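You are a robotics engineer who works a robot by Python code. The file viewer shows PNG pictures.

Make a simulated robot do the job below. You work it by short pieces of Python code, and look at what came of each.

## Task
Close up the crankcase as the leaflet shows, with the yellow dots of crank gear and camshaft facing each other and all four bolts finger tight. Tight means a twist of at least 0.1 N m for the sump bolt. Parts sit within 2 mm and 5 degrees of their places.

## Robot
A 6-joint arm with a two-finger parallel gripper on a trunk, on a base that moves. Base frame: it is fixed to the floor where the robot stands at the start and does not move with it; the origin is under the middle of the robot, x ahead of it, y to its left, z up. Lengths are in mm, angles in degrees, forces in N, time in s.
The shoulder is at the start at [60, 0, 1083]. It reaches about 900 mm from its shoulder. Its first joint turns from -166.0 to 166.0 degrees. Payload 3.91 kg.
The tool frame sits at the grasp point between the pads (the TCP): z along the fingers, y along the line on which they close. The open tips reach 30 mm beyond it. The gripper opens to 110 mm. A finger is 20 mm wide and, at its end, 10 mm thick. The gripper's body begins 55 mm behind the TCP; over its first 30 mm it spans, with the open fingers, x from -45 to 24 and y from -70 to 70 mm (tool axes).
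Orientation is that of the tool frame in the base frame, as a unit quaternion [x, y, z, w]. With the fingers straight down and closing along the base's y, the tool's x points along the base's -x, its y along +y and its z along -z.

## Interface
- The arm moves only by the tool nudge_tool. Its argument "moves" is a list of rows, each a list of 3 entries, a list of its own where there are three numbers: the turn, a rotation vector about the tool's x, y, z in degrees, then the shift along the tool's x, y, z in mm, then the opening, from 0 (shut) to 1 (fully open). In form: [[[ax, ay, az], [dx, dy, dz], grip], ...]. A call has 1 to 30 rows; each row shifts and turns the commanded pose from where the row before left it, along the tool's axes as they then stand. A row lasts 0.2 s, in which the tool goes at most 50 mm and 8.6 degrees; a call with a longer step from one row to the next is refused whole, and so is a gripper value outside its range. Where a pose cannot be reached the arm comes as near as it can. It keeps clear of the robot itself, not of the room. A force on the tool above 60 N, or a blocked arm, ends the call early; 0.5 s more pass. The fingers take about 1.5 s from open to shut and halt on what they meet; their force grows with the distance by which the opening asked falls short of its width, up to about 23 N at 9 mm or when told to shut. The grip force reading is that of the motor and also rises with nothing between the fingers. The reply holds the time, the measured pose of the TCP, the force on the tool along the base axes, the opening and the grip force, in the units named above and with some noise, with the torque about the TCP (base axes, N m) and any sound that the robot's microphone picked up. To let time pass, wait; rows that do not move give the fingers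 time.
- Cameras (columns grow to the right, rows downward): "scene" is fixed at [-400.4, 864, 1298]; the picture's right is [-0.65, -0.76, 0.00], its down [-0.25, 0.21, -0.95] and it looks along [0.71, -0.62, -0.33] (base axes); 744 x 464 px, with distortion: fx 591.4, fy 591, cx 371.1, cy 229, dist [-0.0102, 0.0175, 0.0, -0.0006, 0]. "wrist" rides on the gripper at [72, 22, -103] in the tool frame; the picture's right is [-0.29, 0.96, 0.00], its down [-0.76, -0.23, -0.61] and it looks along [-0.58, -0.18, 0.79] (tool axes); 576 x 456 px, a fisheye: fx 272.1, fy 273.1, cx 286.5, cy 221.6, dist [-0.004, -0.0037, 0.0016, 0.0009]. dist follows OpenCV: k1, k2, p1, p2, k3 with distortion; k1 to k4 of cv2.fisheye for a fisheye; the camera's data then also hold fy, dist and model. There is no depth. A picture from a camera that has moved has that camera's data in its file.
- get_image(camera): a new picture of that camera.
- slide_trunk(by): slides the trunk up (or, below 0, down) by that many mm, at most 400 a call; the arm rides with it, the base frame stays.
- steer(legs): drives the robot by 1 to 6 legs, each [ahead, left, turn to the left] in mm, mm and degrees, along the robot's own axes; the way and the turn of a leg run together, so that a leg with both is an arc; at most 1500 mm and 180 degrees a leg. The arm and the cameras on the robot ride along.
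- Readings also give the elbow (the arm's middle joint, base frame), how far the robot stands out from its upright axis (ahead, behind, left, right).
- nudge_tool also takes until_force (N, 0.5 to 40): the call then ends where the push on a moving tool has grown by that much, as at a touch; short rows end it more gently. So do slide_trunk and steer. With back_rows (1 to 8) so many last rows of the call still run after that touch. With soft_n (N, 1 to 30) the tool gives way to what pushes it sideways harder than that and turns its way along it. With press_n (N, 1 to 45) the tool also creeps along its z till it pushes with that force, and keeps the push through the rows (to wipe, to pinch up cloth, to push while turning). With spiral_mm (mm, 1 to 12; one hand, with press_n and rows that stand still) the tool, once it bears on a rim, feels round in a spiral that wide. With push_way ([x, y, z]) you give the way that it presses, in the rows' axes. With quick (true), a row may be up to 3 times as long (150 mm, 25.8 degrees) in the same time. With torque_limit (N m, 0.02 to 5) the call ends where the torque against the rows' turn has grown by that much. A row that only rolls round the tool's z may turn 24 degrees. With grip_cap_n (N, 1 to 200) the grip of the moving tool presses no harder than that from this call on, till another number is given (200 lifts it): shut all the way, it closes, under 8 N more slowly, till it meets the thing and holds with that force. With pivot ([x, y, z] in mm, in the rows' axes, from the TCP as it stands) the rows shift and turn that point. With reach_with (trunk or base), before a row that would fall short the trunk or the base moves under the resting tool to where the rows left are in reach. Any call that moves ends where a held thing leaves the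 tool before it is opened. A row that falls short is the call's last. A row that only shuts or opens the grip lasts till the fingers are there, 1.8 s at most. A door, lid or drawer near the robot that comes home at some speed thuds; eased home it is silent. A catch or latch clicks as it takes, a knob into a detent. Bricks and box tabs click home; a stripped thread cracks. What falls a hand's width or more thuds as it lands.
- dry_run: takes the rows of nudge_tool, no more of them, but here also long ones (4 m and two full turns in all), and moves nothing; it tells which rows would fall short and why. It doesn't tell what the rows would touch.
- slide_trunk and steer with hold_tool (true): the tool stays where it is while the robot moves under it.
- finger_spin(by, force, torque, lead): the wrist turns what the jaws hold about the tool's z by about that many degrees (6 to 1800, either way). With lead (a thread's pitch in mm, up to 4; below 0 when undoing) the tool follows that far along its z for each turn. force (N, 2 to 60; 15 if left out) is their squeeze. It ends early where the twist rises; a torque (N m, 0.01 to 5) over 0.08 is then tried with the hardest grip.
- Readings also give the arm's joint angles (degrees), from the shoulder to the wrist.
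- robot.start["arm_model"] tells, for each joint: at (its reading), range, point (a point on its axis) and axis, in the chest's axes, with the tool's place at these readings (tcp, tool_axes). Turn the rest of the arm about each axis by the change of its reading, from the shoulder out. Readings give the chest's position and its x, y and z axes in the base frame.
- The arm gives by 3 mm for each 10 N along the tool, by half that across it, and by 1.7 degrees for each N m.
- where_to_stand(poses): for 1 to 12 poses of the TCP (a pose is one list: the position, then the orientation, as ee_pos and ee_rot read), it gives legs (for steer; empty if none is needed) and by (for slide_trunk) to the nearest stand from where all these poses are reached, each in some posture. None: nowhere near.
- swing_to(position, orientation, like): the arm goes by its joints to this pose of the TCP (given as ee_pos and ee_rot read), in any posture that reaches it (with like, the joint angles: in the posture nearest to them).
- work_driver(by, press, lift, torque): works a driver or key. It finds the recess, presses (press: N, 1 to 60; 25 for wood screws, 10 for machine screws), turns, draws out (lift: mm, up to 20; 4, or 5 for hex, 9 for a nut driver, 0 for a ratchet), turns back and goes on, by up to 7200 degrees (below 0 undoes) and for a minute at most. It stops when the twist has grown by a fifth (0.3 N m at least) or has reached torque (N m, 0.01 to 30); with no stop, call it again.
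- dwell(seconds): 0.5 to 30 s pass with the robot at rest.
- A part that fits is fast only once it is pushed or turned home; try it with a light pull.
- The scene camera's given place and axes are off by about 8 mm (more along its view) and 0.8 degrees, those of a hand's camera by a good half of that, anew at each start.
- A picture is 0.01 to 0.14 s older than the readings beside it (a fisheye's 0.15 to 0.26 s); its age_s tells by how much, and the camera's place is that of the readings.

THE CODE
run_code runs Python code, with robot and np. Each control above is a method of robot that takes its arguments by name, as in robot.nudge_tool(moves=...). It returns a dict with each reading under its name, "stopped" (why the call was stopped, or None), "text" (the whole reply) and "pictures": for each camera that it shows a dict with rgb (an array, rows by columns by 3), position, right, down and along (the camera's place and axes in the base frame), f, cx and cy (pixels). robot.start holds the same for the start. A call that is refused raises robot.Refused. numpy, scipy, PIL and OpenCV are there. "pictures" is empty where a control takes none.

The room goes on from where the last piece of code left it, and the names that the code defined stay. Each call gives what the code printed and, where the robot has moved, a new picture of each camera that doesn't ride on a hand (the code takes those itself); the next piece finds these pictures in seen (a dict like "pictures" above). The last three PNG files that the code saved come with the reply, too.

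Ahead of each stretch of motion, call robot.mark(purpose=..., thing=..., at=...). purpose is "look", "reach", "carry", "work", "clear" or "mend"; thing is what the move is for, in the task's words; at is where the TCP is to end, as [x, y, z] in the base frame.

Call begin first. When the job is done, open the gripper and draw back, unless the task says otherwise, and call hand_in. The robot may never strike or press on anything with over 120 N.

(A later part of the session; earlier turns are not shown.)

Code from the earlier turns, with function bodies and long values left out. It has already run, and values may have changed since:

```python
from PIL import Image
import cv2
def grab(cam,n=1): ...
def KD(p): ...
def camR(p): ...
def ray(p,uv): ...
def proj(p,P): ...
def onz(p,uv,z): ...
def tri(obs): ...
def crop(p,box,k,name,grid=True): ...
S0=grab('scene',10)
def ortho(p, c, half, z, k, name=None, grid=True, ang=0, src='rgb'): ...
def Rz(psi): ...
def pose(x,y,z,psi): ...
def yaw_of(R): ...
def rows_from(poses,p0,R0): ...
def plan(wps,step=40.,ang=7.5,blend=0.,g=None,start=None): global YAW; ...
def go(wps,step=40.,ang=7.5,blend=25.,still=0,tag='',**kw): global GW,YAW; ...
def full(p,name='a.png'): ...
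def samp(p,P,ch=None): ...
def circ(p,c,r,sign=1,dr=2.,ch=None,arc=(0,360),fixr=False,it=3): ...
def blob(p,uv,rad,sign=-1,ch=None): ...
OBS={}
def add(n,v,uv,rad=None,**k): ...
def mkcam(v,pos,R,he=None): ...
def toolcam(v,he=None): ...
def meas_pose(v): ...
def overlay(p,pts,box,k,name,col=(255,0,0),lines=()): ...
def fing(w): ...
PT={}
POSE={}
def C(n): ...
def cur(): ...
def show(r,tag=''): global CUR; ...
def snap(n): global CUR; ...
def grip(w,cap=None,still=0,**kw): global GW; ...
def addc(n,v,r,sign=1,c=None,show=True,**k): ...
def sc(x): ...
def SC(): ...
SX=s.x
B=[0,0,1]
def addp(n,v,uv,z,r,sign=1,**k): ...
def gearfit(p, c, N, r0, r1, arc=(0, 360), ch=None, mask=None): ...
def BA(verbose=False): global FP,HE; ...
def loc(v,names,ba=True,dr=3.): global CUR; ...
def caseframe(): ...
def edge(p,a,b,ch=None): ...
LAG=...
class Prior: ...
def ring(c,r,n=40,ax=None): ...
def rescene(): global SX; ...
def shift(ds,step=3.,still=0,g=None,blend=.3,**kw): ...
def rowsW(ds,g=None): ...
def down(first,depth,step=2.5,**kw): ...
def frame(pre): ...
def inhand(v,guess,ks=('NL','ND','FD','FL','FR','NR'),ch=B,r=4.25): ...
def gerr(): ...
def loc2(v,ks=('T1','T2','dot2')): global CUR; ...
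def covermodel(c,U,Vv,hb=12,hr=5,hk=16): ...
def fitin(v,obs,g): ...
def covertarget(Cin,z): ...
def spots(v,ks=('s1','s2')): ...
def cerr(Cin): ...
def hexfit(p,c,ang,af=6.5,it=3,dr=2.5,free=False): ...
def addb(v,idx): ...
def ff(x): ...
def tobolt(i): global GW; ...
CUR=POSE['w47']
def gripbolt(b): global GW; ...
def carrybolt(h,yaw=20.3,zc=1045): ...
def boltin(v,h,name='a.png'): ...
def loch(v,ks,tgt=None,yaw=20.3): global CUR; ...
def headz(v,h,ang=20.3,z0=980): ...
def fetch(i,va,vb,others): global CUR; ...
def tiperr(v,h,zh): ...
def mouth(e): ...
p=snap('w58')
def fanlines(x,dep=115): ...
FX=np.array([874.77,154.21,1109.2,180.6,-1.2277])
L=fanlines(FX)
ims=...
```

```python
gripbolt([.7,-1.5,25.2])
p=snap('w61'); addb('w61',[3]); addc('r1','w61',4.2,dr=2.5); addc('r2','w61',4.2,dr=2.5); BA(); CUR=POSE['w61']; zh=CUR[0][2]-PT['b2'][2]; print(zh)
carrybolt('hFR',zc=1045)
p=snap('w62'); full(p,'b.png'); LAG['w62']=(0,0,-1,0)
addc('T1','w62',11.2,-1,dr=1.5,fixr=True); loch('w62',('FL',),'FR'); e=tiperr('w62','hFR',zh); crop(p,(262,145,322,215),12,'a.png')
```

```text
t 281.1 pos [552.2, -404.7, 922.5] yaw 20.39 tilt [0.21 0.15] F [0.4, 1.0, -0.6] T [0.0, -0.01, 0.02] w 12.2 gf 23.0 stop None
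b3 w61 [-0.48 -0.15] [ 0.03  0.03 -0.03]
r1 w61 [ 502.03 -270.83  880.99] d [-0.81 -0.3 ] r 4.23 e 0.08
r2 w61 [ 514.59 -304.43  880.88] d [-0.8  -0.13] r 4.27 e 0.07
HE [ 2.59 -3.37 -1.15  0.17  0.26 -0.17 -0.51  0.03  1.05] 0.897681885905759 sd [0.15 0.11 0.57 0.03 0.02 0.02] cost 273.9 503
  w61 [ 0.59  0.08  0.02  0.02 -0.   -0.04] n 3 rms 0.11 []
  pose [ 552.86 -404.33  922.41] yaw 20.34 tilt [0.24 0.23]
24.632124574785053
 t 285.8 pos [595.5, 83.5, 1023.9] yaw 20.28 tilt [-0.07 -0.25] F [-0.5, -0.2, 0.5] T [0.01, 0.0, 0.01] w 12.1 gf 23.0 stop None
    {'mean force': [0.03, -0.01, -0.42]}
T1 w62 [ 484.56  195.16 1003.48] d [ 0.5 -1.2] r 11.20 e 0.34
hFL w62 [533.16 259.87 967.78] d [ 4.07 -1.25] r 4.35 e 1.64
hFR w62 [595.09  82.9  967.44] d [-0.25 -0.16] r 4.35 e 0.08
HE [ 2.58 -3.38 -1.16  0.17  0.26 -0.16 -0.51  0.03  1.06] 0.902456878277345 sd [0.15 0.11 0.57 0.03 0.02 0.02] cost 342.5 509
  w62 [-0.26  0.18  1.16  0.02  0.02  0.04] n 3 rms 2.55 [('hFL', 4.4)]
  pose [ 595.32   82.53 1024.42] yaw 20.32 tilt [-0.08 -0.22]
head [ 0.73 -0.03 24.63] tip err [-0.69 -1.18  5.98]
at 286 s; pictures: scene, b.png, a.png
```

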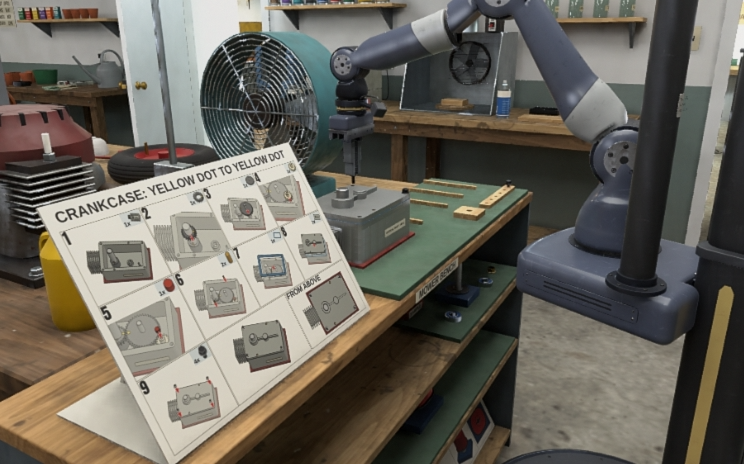

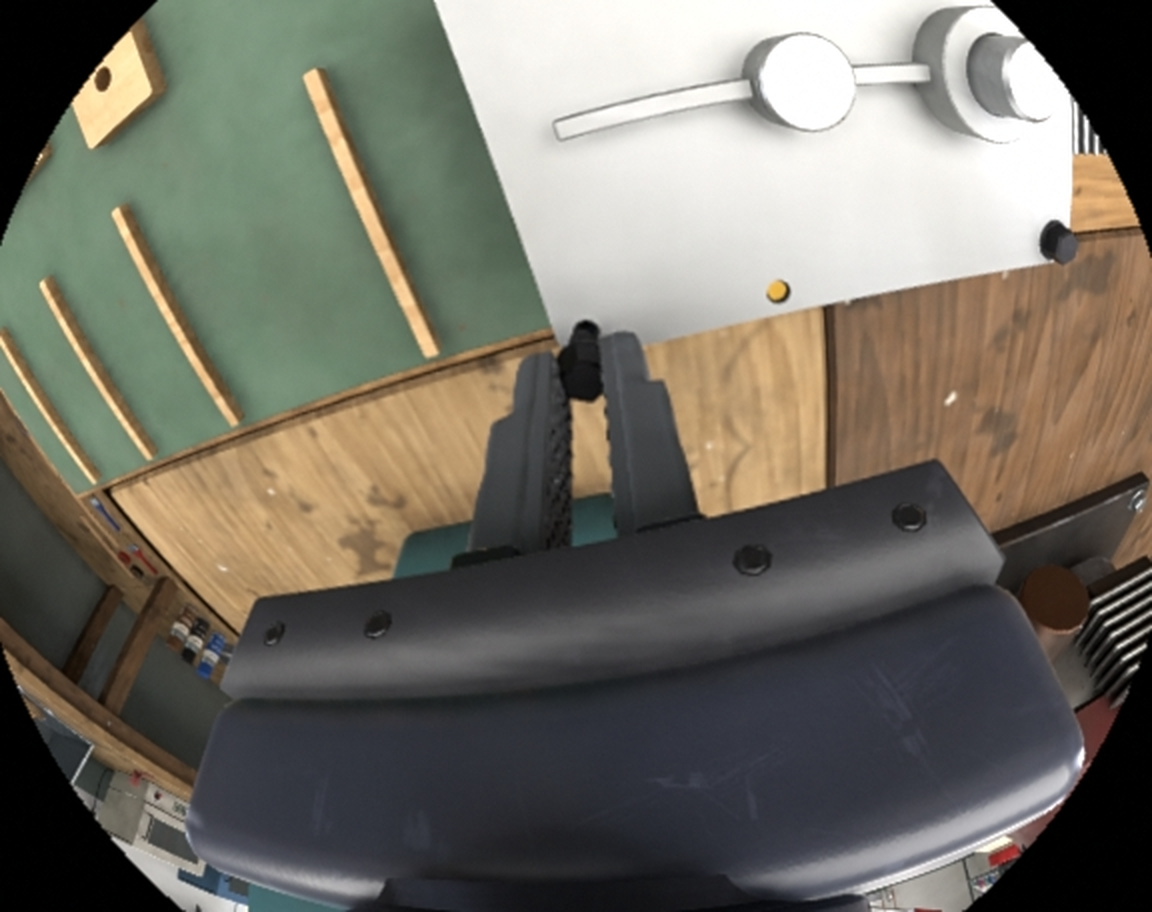

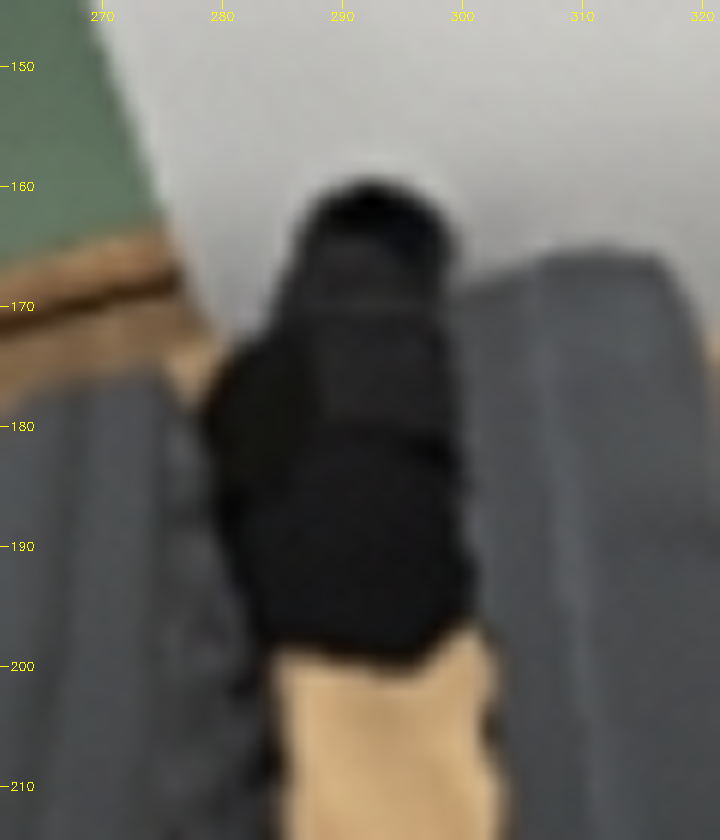

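```python
del OBS[('hFL','w62')],OBS[('T1','w62')]; POSE.pop('w62')
for v in ('w45','w56','w58','w62'): addc('hFD',v,4.0,ch=B,dr=2)
BA(); CUR=POSE['w62']; e=tiperr('w62','hFR',zh); mouth(e)
p=snap('w63'); addc('hFD','w63',4.0,ch=B,dr=2); loch('w63',(),'FR'); e=tiperr('w63','hFR',zh); crop(p,(262,145,322,215),12,'a.png')
```

```text
hFD w45 [574.51 144.75 967.53] d [-0.02  0.1 ] r 4.07 e 0.07
hFD w56 [574.68 144.62 967.53] d [ 0.15 -0.03] r 4.05 e 0.07
hFD w58 [574.53 144.87 967.53] d [-0.01  0.22] r 4.10 e 0.06
hFD w62 [574.28 144.1  967.53] d [-0.25 -0.55] r 4.08 e 0.07
HE [ 2.6  -3.37 -1.16  0.17  0.26 -0.17 -0.51  0.03  1.06] 0.904707885100621 sd [0.15 0.11 0.57 0.03 0.02 0.02] cost 275.7 513
  w62 [-0.23  0.09  1.21  0.01  0.01 -0.01] n 2 rms 0.07 []
  pose [ 595.35   82.44 1024.47] yaw 20.26 tilt [-0.07 -0.23]
head [ 0.73 -0.03 24.63] tip err [-0.7  -1.2   6.09]
 t 286.6 pos [597.3, 84.0, 1019.8] yaw 20.28 tilt [-0.05 -0.36] F [0.4, 0.6, 0.0] T [0.0, 0.01, 0.01] w 12.1 gf 23.4 stop None
    {'mean force': [0.52, -0.3, 0.01]}
hFD w63 [574.74 144.35 967.54] d [ 0.22 -0.41] r 4.04 e 0.07
hFR w63 [595.58  83.11 967.45] d [0.22 0.06] r 4.35 e 0.08
HE [ 2.6  -3.37 -1.17  0.17  0.26 -0.16 -0.51  0.03  1.06] 0.9095297474187851 sd [0.15 0.11 0.57 0.03 0.02 0.02] cost 277.8 517
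  w63 [-0.33  0.05  0.3   0.01  0.01 -0.01] n 2 rms 0.12 []
  pose [ 596.64   83.43 1019.96] yaw 20.27 tilt [-0.01 -0.29]
head [ 0.74 -0.04 24.63] tip err [ 0.65 -0.35  1.54]
at 287 s; pictures: scene, a.png
```

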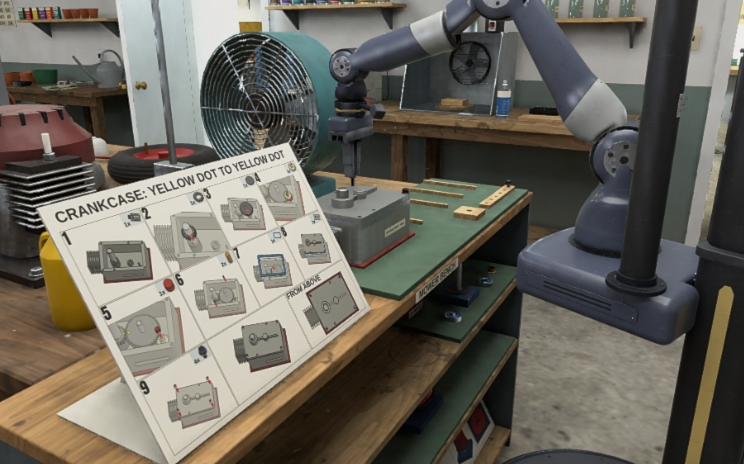

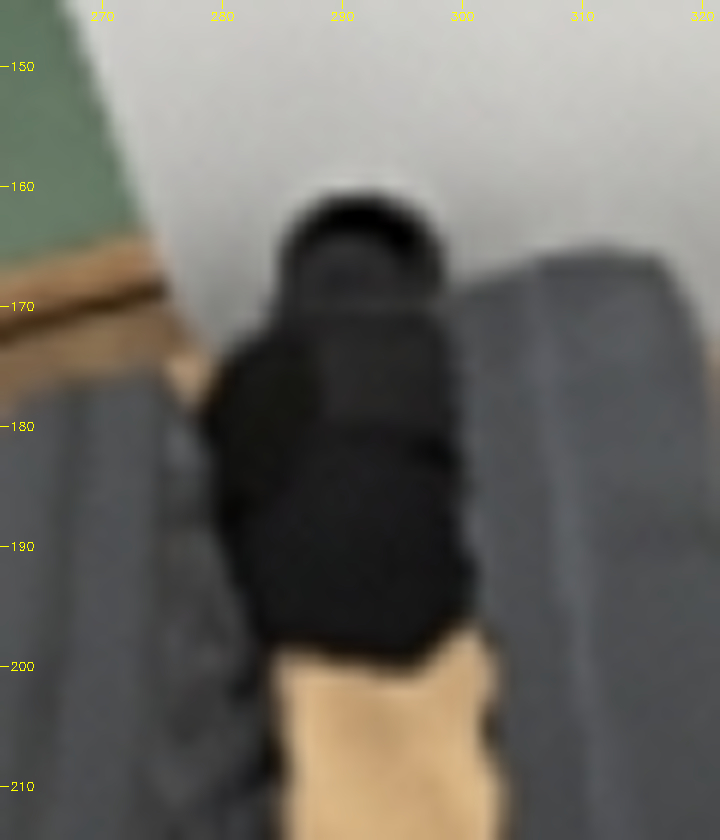

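```python
r=down((-.65,.3,0),19,step=2.5,until_force=4)
p=snap('w64'); addc('hFD','w64',4.0,ch=B,dr=2); loch('w64',()); e=tiperr('w64','hFR',zh)
if e[2]<-11.5:
    robot.mark(purpose='work',thing='sump bolt',at=[595.4,83,1001])
    r=show(robot.finger_spin(by=1800,lead=1.25,torque=0.18))
    p=snap('w65')
full(p)
```

```text
t 288.9 pos [596.1, 84.9, 1005.8] yaw 20.28 tilt [-0.05 -0.36] F [-1.6, -0.7, -0.6] T [-0.01, -0.04, 0.02] w 12.1 gf 23.3 stop stopped in row 9: the force on the tool changed by as much as was asked; the commanded pose now lies on the row's line, as far along as the tool got
    {'stopped in row 9': "the force on the tool changed by as much as was asked; the commanded pose now lies on the row's line, as far along as the tool got"}
hFD w64 [574.26 145.51 967.43] d [-0.32  0.82] r 4.04 e 0.08
HE [ 2.59 -3.38 -1.16  0.17  0.26 -0.17 -0.51  0.04  1.06] 0.9025105939290765 sd [0.15 0.11 0.57 0.03 0.02 0.02] cost 279.8 519
  w64 [ 0.33 -0.6  -0.17 -0.01 -0.   -0.  ] n 1 rms 0.06 []
  pose [ 596.07   83.3  1005.58] yaw 20.25 tilt [-0.02 -0.33]
head [ 0.84 -0.03 24.63] tip err [  0.02  -0.59 -12.86]
 t 352.0 pos [596.3, 85.3, 1001.5] yaw 65.09 tilt [ 0.05 -0.92] F [0.0, 0.4, -0.5] T [0.02, -0.01, 0.02] w 20.9 gf 0.1 stop the twist at the wrist rose to the torque asked for
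    {'mean force': [-0.2, -0.15, 0.04], 'fingers rolled': 1455.0, 'strokes': 12}
at 352 s; pictures: scene, a.png
```

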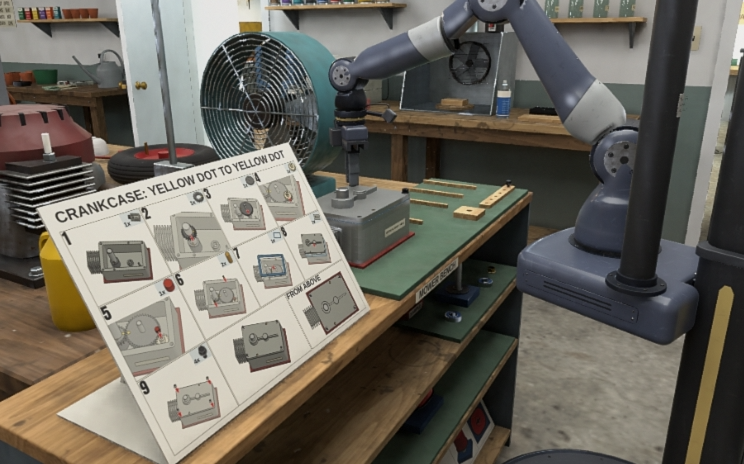

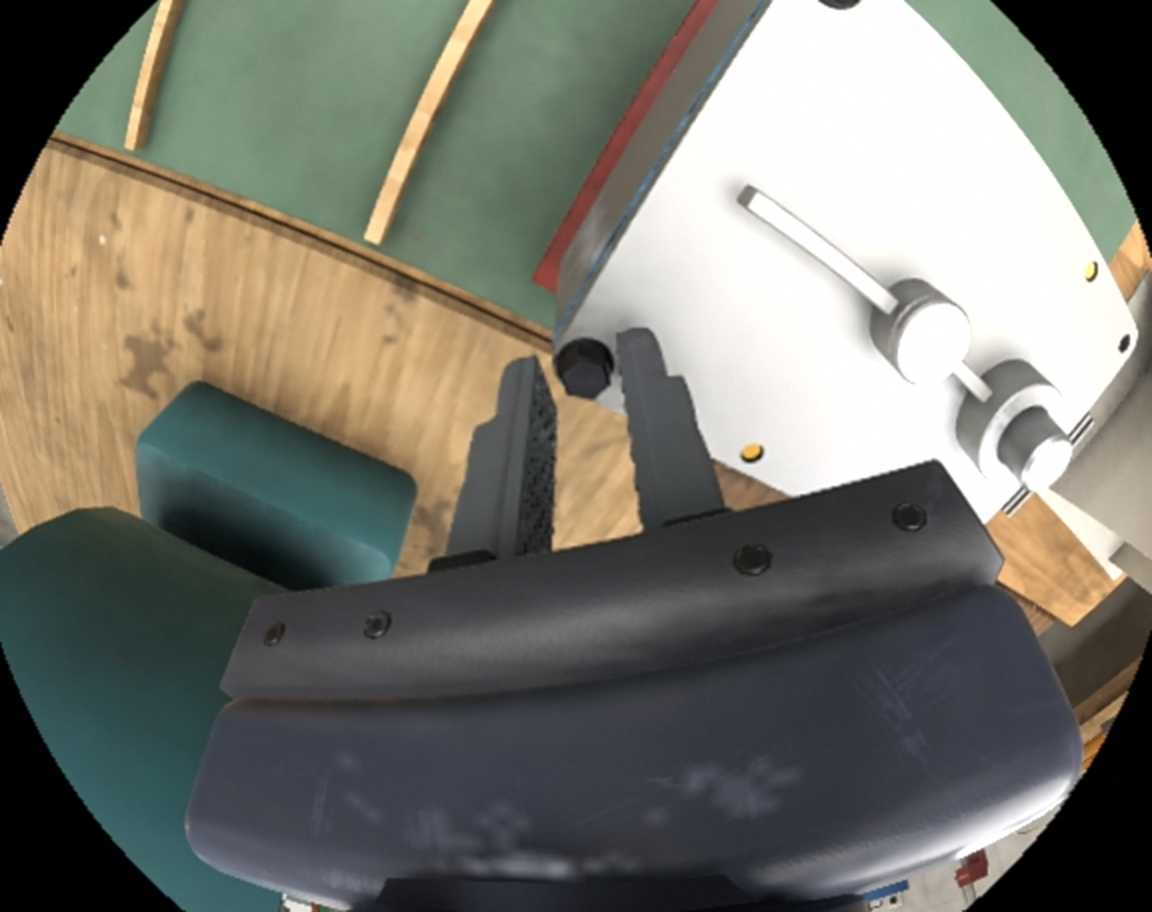

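```python
addc('hFD','w65',4.0,ch=B,dr=2); loch('w65',('NL',)); headz('w65','hFR',ang=68,z0=976)
YAW=65.; GW=21.; ZC=1030
b=fetch(3,'w66','w67',[])
```

```text
hFD w65 [574.72 145.64 967.48] d [0.2 0.9] r 3.96 e 0.06
hNL w65 [407.64 216.34 967.81] d [0.32 0.38] r 4.35 e 0.15
HE [ 2.61 -3.38 -1.18  0.17  0.27 -0.17 -0.51  0.04  1.06] 0.9205923808155813 sd [0.15 0.11 0.57 0.03 0.02 0.02] cost 282.2 523
  w65 [-0.18 -0.54 -0.13  0.    0.03 -0.01] n 2 rms 0.10 []
  pose [ 595.67   84.05 1002.25] yaw 65.08 tilt [-0.01 -0.88]
w65 head top above cover 8.37 lateral [ 0.08 -0.07] in tool [ 0.58  0.06 26.34]
 t 357.7 pos [563.6, -438.0, 936.5] yaw 20.15 tilt [0.19 0.27] F [0.4, 0.2, -0.7] T [-0.01, -0.04, 0.02] w 24.0 gf 0.2 stop None
    {'mean force': [-0.02, -0.02, -0.17]}
b3 w66 [-0.1  -0.29] [-0.03 -0.03  0.03]
r1 w66 [ 502.71 -270.3   880.96] d [-0.05  0.22] r 4.15 e 0.08
r2 w66 [ 515.29 -303.99  880.88] d [-0.03  0.29] r 4.20 e 0.07
HE [ 2.61 -3.38 -1.18  0.17  0.27 -0.16 -0.51  0.04  1.06] 0.9213710072954339 sd [0.15 0.11 0.57 0.03 0.02 0.02] cost 283.9 529
  w66 [ 0.13  0.07 -0.21 -0.01 -0.    0.02] n 3 rms 0.12 []
  pose [ 562.99 -437.99  936.7 ] yaw 20.18 tilt [0.26 0.22]
 t 358.6 pos [564.8, -438.2, 923.6] yaw 20.15 tilt [0.19 0.27] F [-0.5, -0.7, 0.3] T [0.04, 0.02, 0.0] w 24.0 gf 0.0 stop None
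    {'mean force': [0.03, -0.31, -0.37]}
b3 w67 [-0.9  -0.38] [-0.01 -0.01  0.01]
r1 w67 [ 501.99 -270.78  880.97] d [-0.77 -0.27] r 4.15 e 0.09
r2 w67 [ 514.55 -304.55  880.9 ] d [-0.76 -0.27] r 4.21 e 0.08
HE [ 2.6  -3.37 -1.18  0.17  0.26 -0.16 -0.51  0.04  1.06] 0.9222787901190898 sd [0.15 0.11 0.57 0.03 0.02 0.02] cost 286.2 535
  w67 [ 0.68  0.21  0.1  -0.01 -0.01 -0.  ] n 3 rms 0.10 []
  pose [ 565.4  -438.91  923.37] yaw 20.19 tilt [0.27 0.23]
bolt in tool [ 0.6  -0.54 25.72]
at 359 s; pictures: scene, a.png
```

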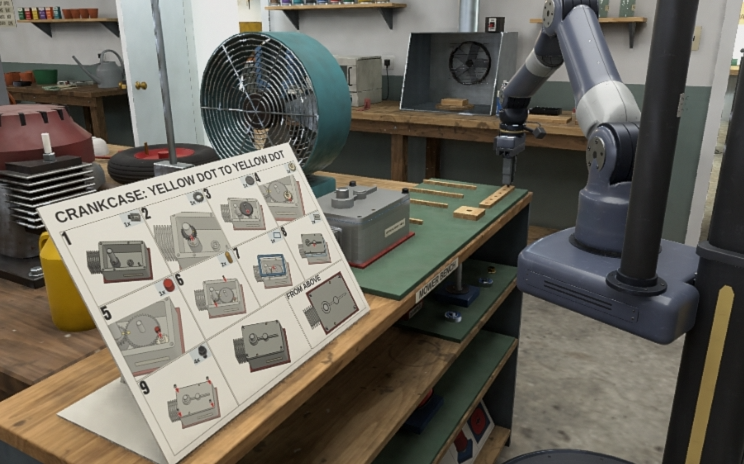

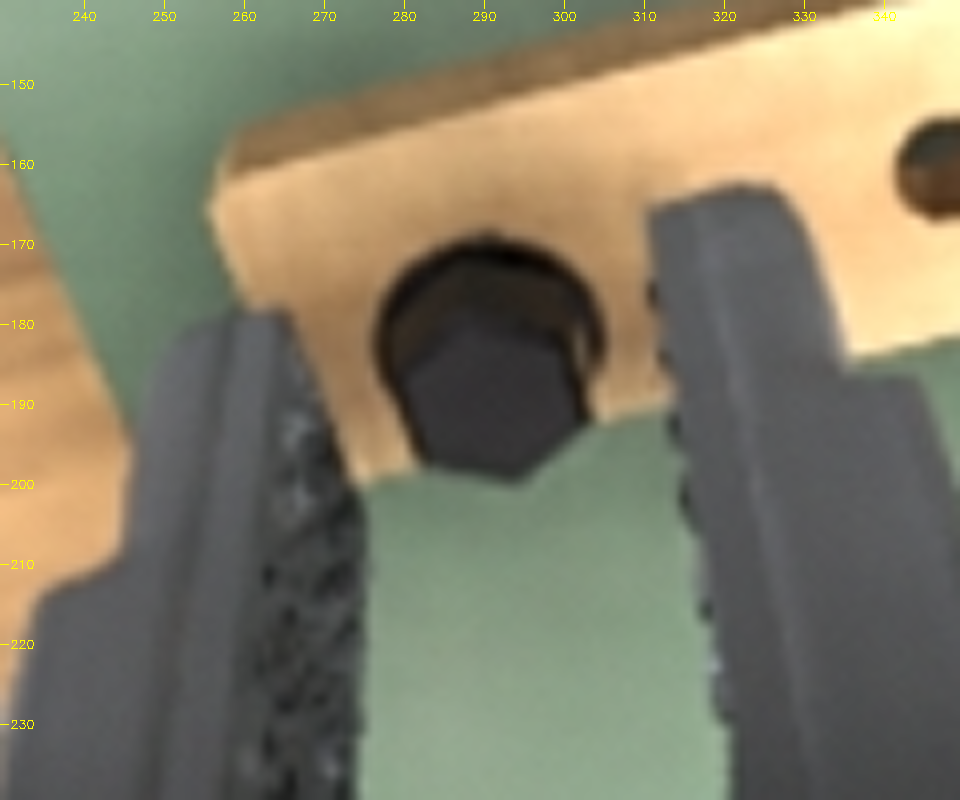

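```python
gripbolt([.4,-.4,25.5])
p=snap('w68'); addc('r1','w68',4.2,dr=2.5); addc('r2','w68',4.2,dr=2.5); BA(); CUR=POSE['w68']; zh=CUR[0][2]-PT['b3'][2]; print(zh)
carrybolt('hNL',zc=1047)
p=snap('w69'); full(p,'b.png'); LAG['w69']=(0,0,-1,0)
for v in ('w45','w50','w69'): addc('hND',v,4.0,ch=B,dr=2)
loch('w69',(),'NL'); e=tiperr('w69','hNL',zh); crop(p,(262,145,322,215),12,'a.png')
```

```text
t 359.3 pos [566.4, -439.2, 921.7] yaw 20.15 tilt [0.17 0.38] F [0.8, 1.1, 0.4] T [0.04, 0.0, 0.04] w 12.2 gf 22.8 stop None
r1 w68 [ 503.69 -270.81  880.96] d [ 0.97 -0.3 ] r 4.22 e 0.08
r2 w68 [ 516.12 -304.47  880.89] d [ 0.86 -0.18] r 4.28 e 0.08
HE [ 2.61 -3.38 -1.18  0.17  0.27 -0.16 -0.51  0.04  1.06] 0.9221451390521493 sd [0.15 0.11 0.57 0.03 0.02 0.02] cost 288.8 539
  w68 [-0.74  0.1   0.08  0.01  0.01  0.03] n 2 rms 0.07 []
  pose [ 565.11 -439.02  922.27] yaw 20.19 tilt [0.26 0.33]
24.632744374286517
 t 364.7 pos [409.0, 217.1, 1024.0] yaw 20.17 tilt [ 0.04 -0.23] F [0.1, -0.9, 0.2] T [-0.02, 0.02, 0.0] w 12.2 gf 22.3 stop None
    {'mean force': [0.18, 0.14, -0.15]}
hND w45 [422.79 168.48 967.61] d [-0.02  0.14] r 4.14 e 0.06
hND w50 [422.95 168.75 967.61] d [0.14 0.4 ] r 3.89 e 0.07
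hND w69 [422.55 167.33 967.61] d [-0.26 -1.02] r 4.21 e 0.07
hNL w69 [407.32 214.91 967.8 ] d [ 0.01 -1.07] r 4.35 e 0.04
HE [ 2.59 -3.38 -1.15  0.17  0.27 -0.17 -0.51  0.04  1.05] 0.8957237021452155 sd [0.15 0.11 0.57 0.03 0.02 0.02] cost 295.9 547
  w69 [ 0.09  0.98  0.04  0.01 -0.    0.02] n 2 rms 0.17 []
  pose [ 408.35  217.9  1023.38] yaw 20.21 tilt [ 0.07 -0.21]
head [ 1.05 -0.02 24.63] tip err [0.14 1.32 4.64]
at 365 s; pictures: scene, b.png, a.png
```

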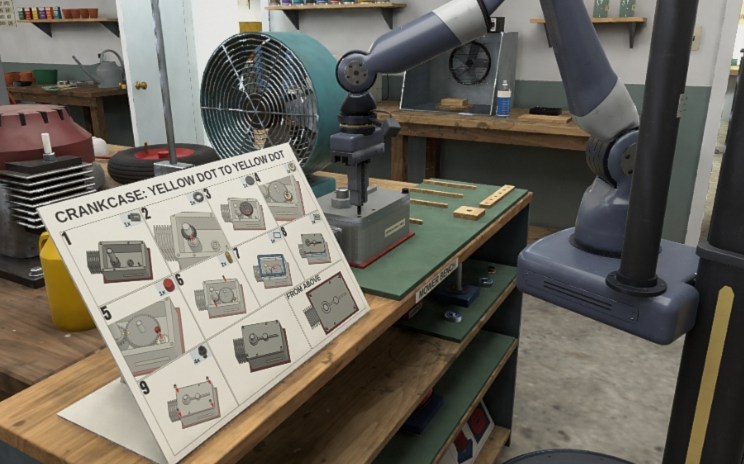

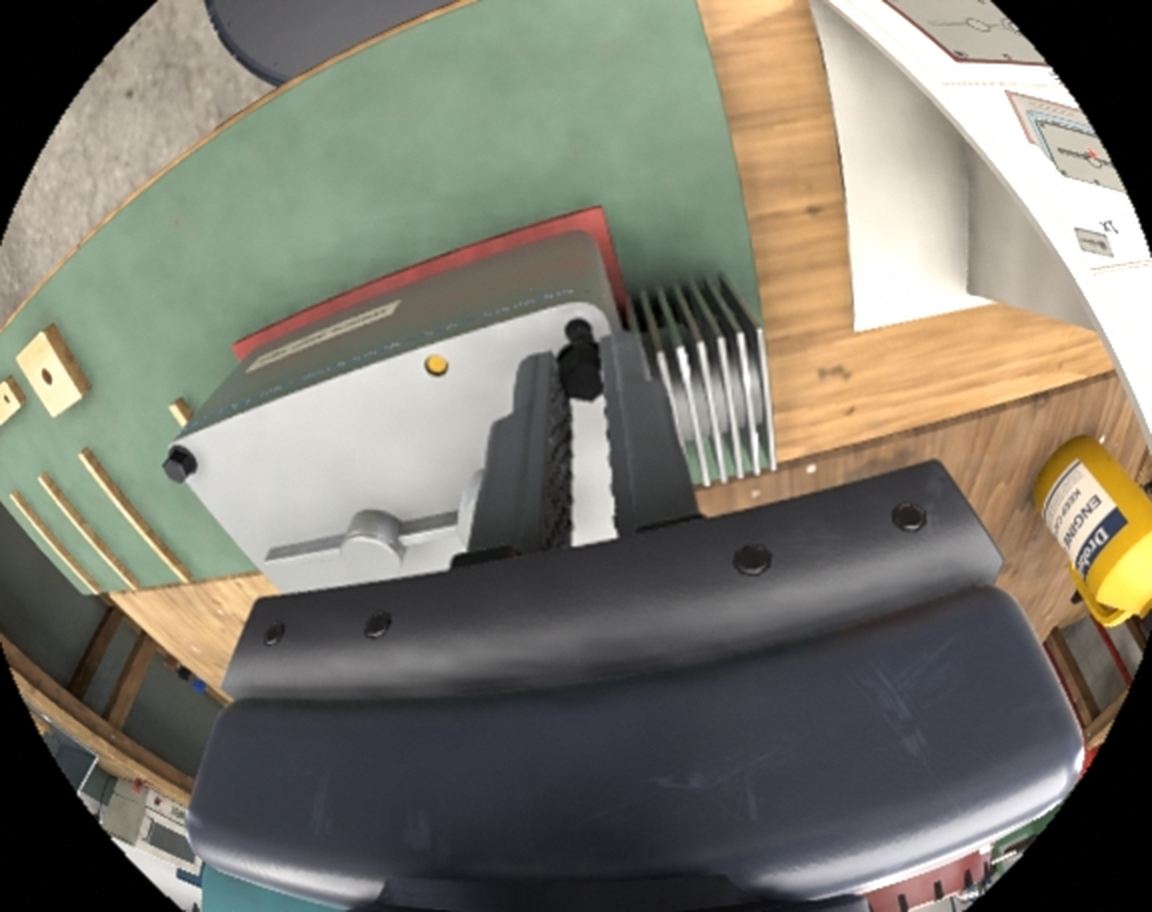

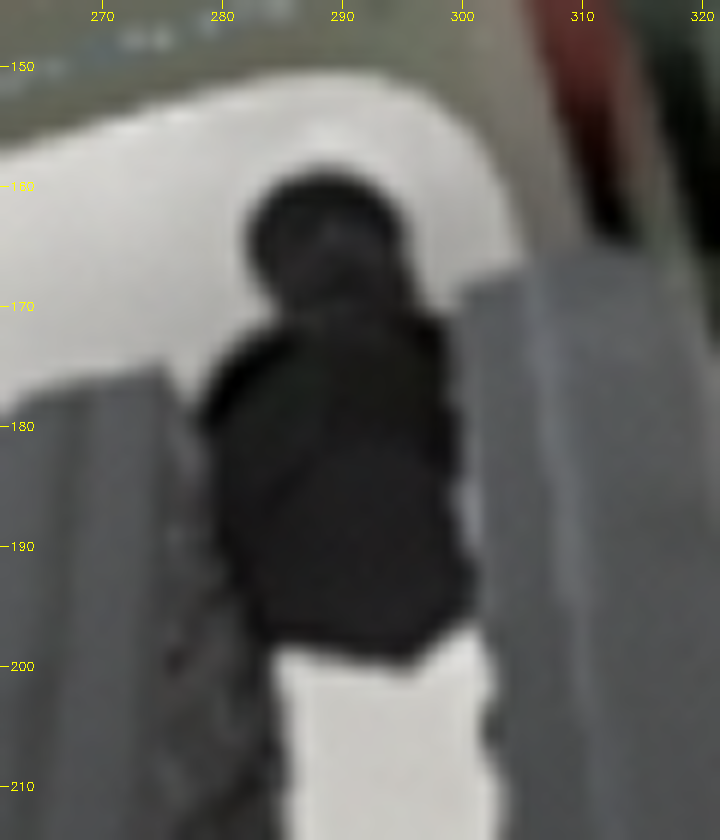

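```python
# leaflet's right edge: intersect the planes it spans in the two cameras
n1=np.cross(*ray(C('w69'),[(450,45),(560,178)])); o=C('w69')['position']
for uv in ((289,142.5),(330,226),(370.5,310)):
    d=ray(sc(SX),uv)[0]; q=sc(SX)['position']+d*((o-sc(SX)['position'])@n1)/(d@n1); print(q,'dist to bolt axis',np.linalg.norm((q-PT['hNL'])[:2]))
mouth(e*[1,.8,1])
p=snap('w70'); addc('hND','w70',4.0,ch=B,dr=2); loch('w70',(),'NL'); e=tiperr('w70','hNL',zh); crop(p,(262,145,322,215),12,'a.png')
```

```text
[ 393.32  368.99 1125.54] dist to bolt axis 153.73547220680445
[333.4  337.08 994.02] dist to bolt axis 141.95995547021963
[271.21 304.85 856.57] dist to bolt axis 162.61435999678227
 t 365.6 pos [408.9, 215.8, 1021.4] yaw 20.17 tilt [ 0.04 -0.23] F [0.5, 0.6, -0.8] T [0.04, 0.01, 0.03] w 12.2 gf 22.6 stop None
    {'mean force': [-0.18, -0.04, -0.26]}
hND w70 [423.7  168.62 967.66] d [0.91 0.22] r 4.16 e 0.07
hNL w70 [408.22 216.34 967.81] d [0.89 0.44] r 4.35 e 0.07
HE [ 2.59 -3.38 -1.17  0.17  0.27 -0.16 -0.51  0.04  1.05] 0.9082249549660057 sd [0.15 0.11 0.57 0.03 0.02 0.02] cost 298.3 551
  w70 [-0.58 -0.34 -0.42 -0.    0.01  0.  ] n 2 rms 0.06 []
  pose [ 408.48  214.38 1020.72] yaw 20.14 tilt [ 0.08 -0.19]
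head [ 1.02 -0.01 24.63] tip err [ 0.28 -2.2   1.92]
at 366 s; pictures: scene, a.png
```

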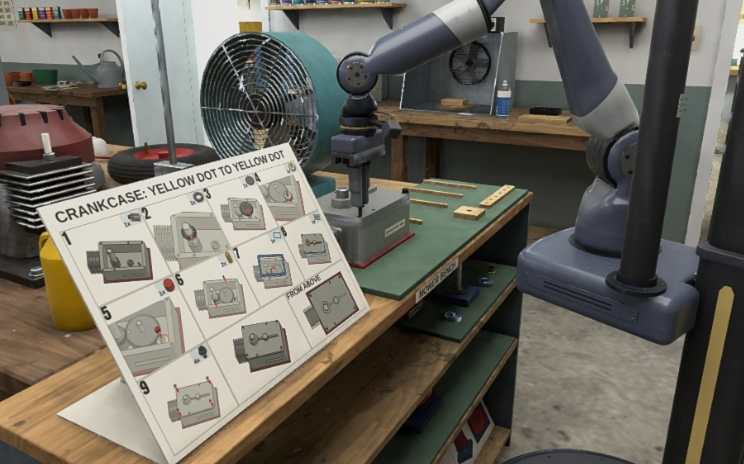

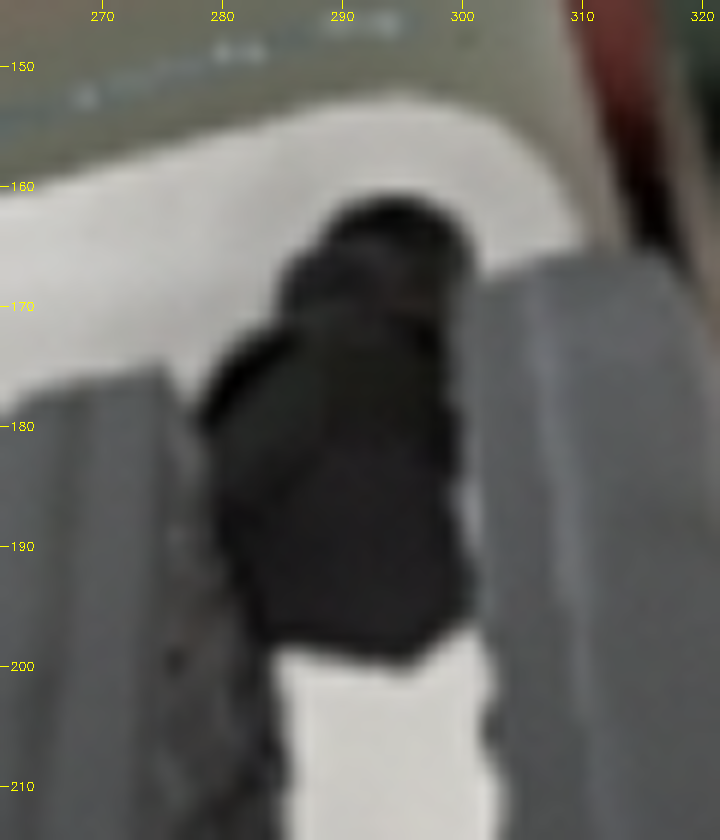

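```python
r=down((-.35,2.05,0),19,step=2.5,until_force=4)
p=snap('w71'); addc('hND','w71',4.0,ch=B,dr=2); loch('w71',()); e=tiperr('w71','hNL',zh)
if e[2]<-11.5:
    robot.mark(purpose='work',thing='sump bolt',at=[407.4,216,1001])
    r=show(robot.finger_spin(by=1800,lead=1.25,torque=0.18))
    p=snap('w72')
full(p)
```

```text
t 367.8 pos [408.3, 217.8, 1006.6] yaw 20.17 tilt [ 0.04 -0.23] F [0.8, -1.2, -0.3] T [0.0, -0.01, 0.06] w 12.2 gf 23.1 stop stopped in row 9: the force on the tool changed by as much as was asked; the commanded pose now lies on the row's line, as far along as the tool got
    {'stopped in row 9': "the force on the tool changed by as much as was asked; the commanded pose now lies on the row's line, as far along as the tool got"}
hND w71 [422.44 169.77 967.72] d [-0.38  1.36] r 4.09 e 0.07
HE [ 2.62 -3.38 -1.2   0.17  0.27 -0.16 -0.51  0.04  1.06] 0.9329408276862474 sd [0.15 0.11 0.57 0.03 0.02 0.02] cost 303.3 553
  w71 [ 0.09 -1.07  0.36 -0.02 -0.   -0.  ] n 1 rms 0.10 []
  pose [ 408.4   216.25 1006.07] yaw 20.19 tilt [ 0.04 -0.27]
head [ 1.09  0.01 24.63] tip err [  0.11  -0.49 -12.71]
 t 432.1 pos [406.8, 217.9, 1000.2] yaw 125.74 tilt [-0.21 -0.15] F [-0.6, -0.3, 0.0] T [0.0, 0.02, 0.0] w 21.3 gf 0.1 stop the twist at the wrist rose to the torque asked for
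    {'mean force': [0.08, -0.12, -0.2], 'fingers rolled': 1450.0, 'strokes': 12}
at 432 s; pictures: scene, a.png
```

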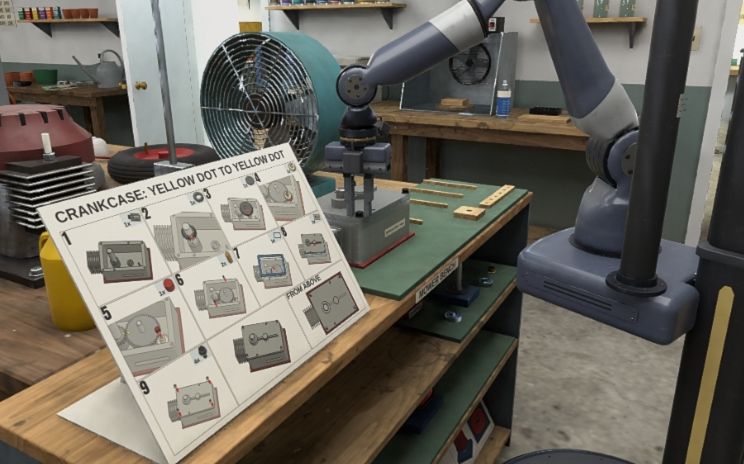

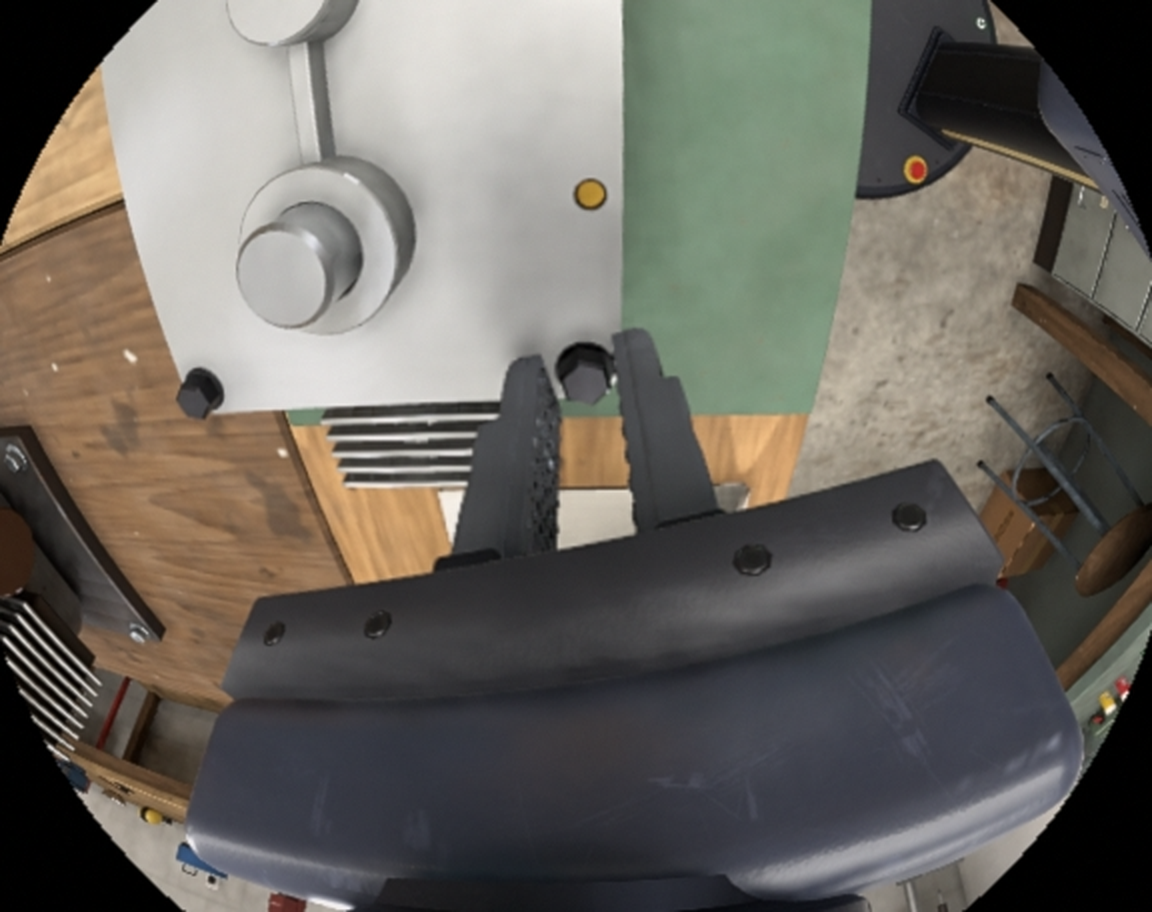

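```python
addc('hND','w72',4.0,ch=B,dr=2); addc('T1','w72',11.2,-1,dr=1.3,fixr=True); loch('w72',()); headz('w72','hNL',ang=129,z0=976); headz('w72','hFL',ang=70,z0=976)
YAW=125.7; GW=21.; p0,R0=cur()
robot.mark(purpose='clear',thing='crankcase',at=[455,120,1140])
go([(p0+[0,0,20],R0),(p0+[0,0,80],115,50),((455,120,1140),70,110)],blend=30,still=2)
p=snap('w73'); full(p); S1=grab('scene'); crop(S1,(290,160,430,275),9,'b.png')
d=np.abs(cv2.GaussianBlur(S1['fl'],(0,0),1)-cv2.GaussianBlur(S0['fl'],(0,0),1)).max(2); Image.fromarray(np.clip(d*4,0,255).astype(np.uint8)).save('c.png')
```

```text
hND w72 [422.93 169.46 967.68] d [0.13 0.98] r 4.10 e 0.06
T1 w72 [ 483.07  196.56 1003.55] d [-1.    0.17] r 11.20 e 0.28
HE [ 2.66 -3.35 -1.27  0.17  0.26 -0.16 -0.51  0.05  1.06] 0.9776662298603588 sd [0.14 0.1  0.57 0.03 0.02 0.02] cost 318.0 557
  w72 [ 0.13 -0.96  1.46 -0.03 -0.01  0.  ] n 2 rms 0.21 []
  pose [ 407.54  216.35 1001.46] yaw 125.73 tilt [-0.2  -0.18]
w72 head top above cover 9.28 lateral [0.18 0.07] in tool [ 0.15  0.02 24.32]
w72 head top above cover 10.29 lateral [ 0.28 -0.22] in tool [  34.91 -125.05   22.77]
 t 434.4 pos [454.1, 118.1, 1137.1] yaw 69.96 tilt [-0.1   0.35] F [-0.6, -0.5, -0.7] T [0.03, 0.0, 0.01] w 110.1 gf 0.1 stop None
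    {'mean force': [0.36, -0.23, 0.21]}
at 434 s; pictures: scene, a.png, b.png, c.png
```

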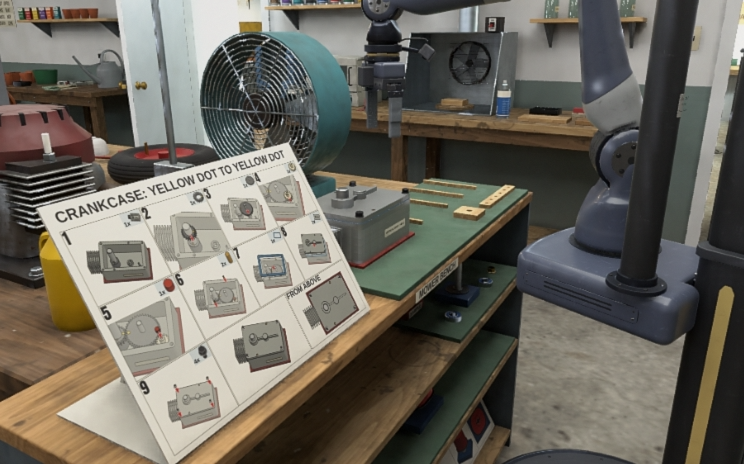

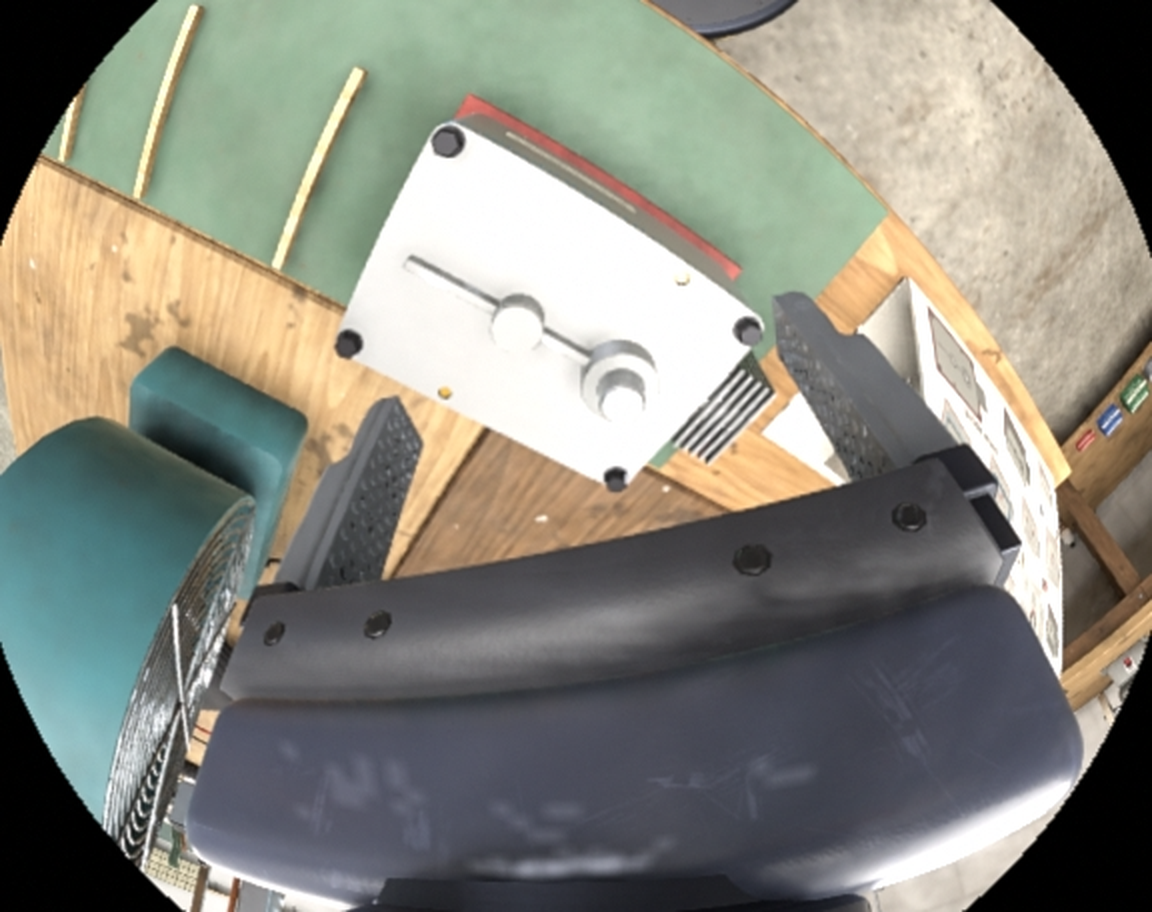

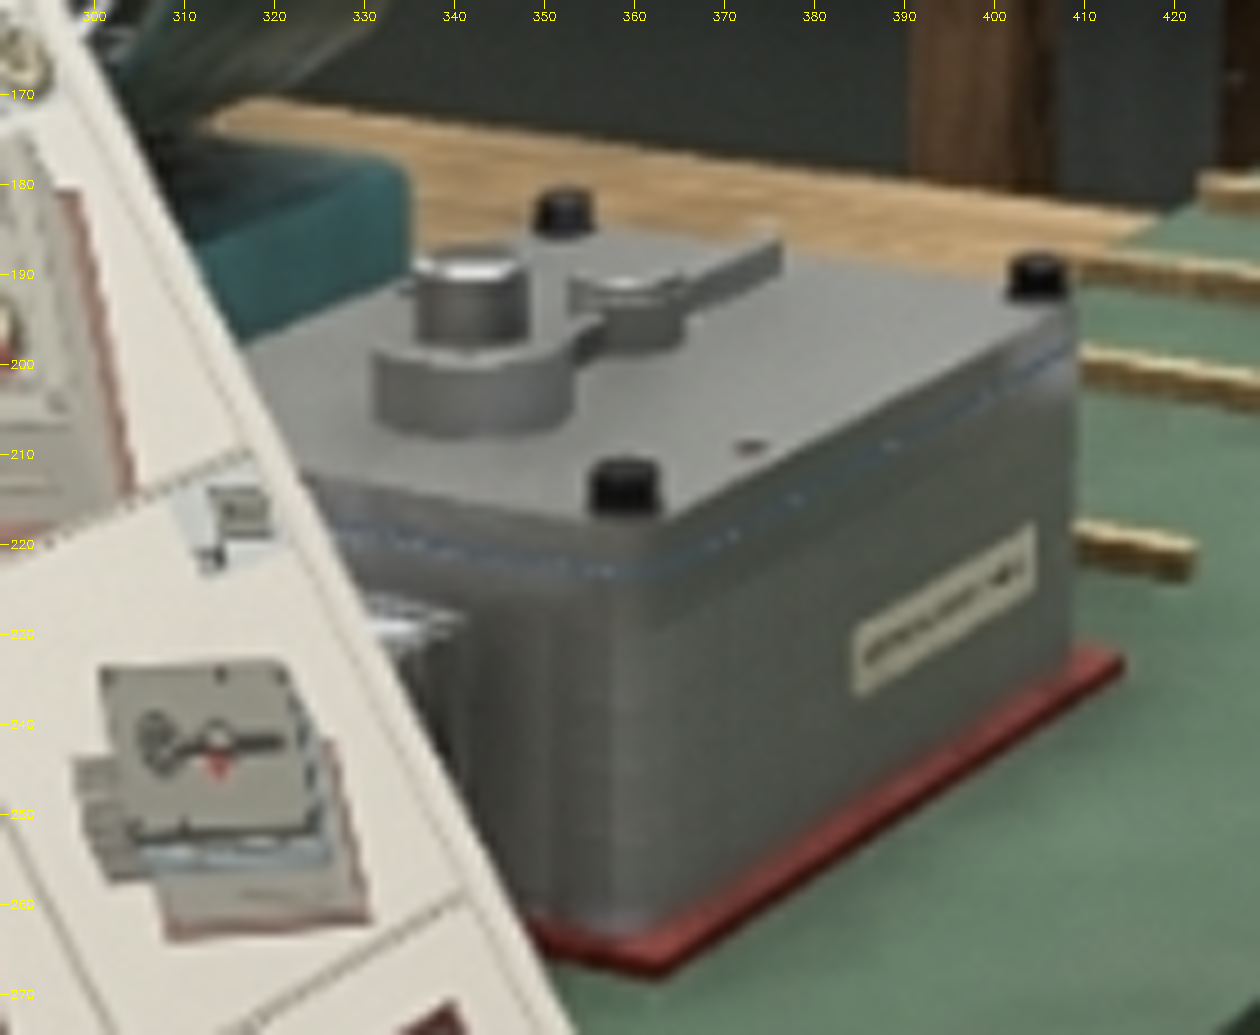

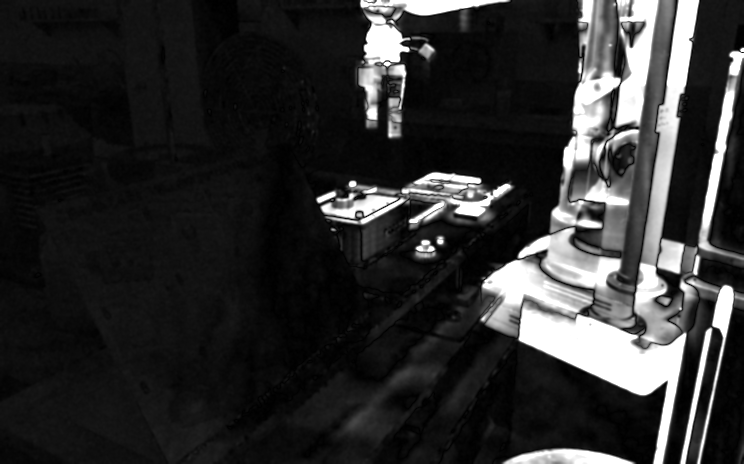

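Request:
hand_in()

```text
Handed in.
```

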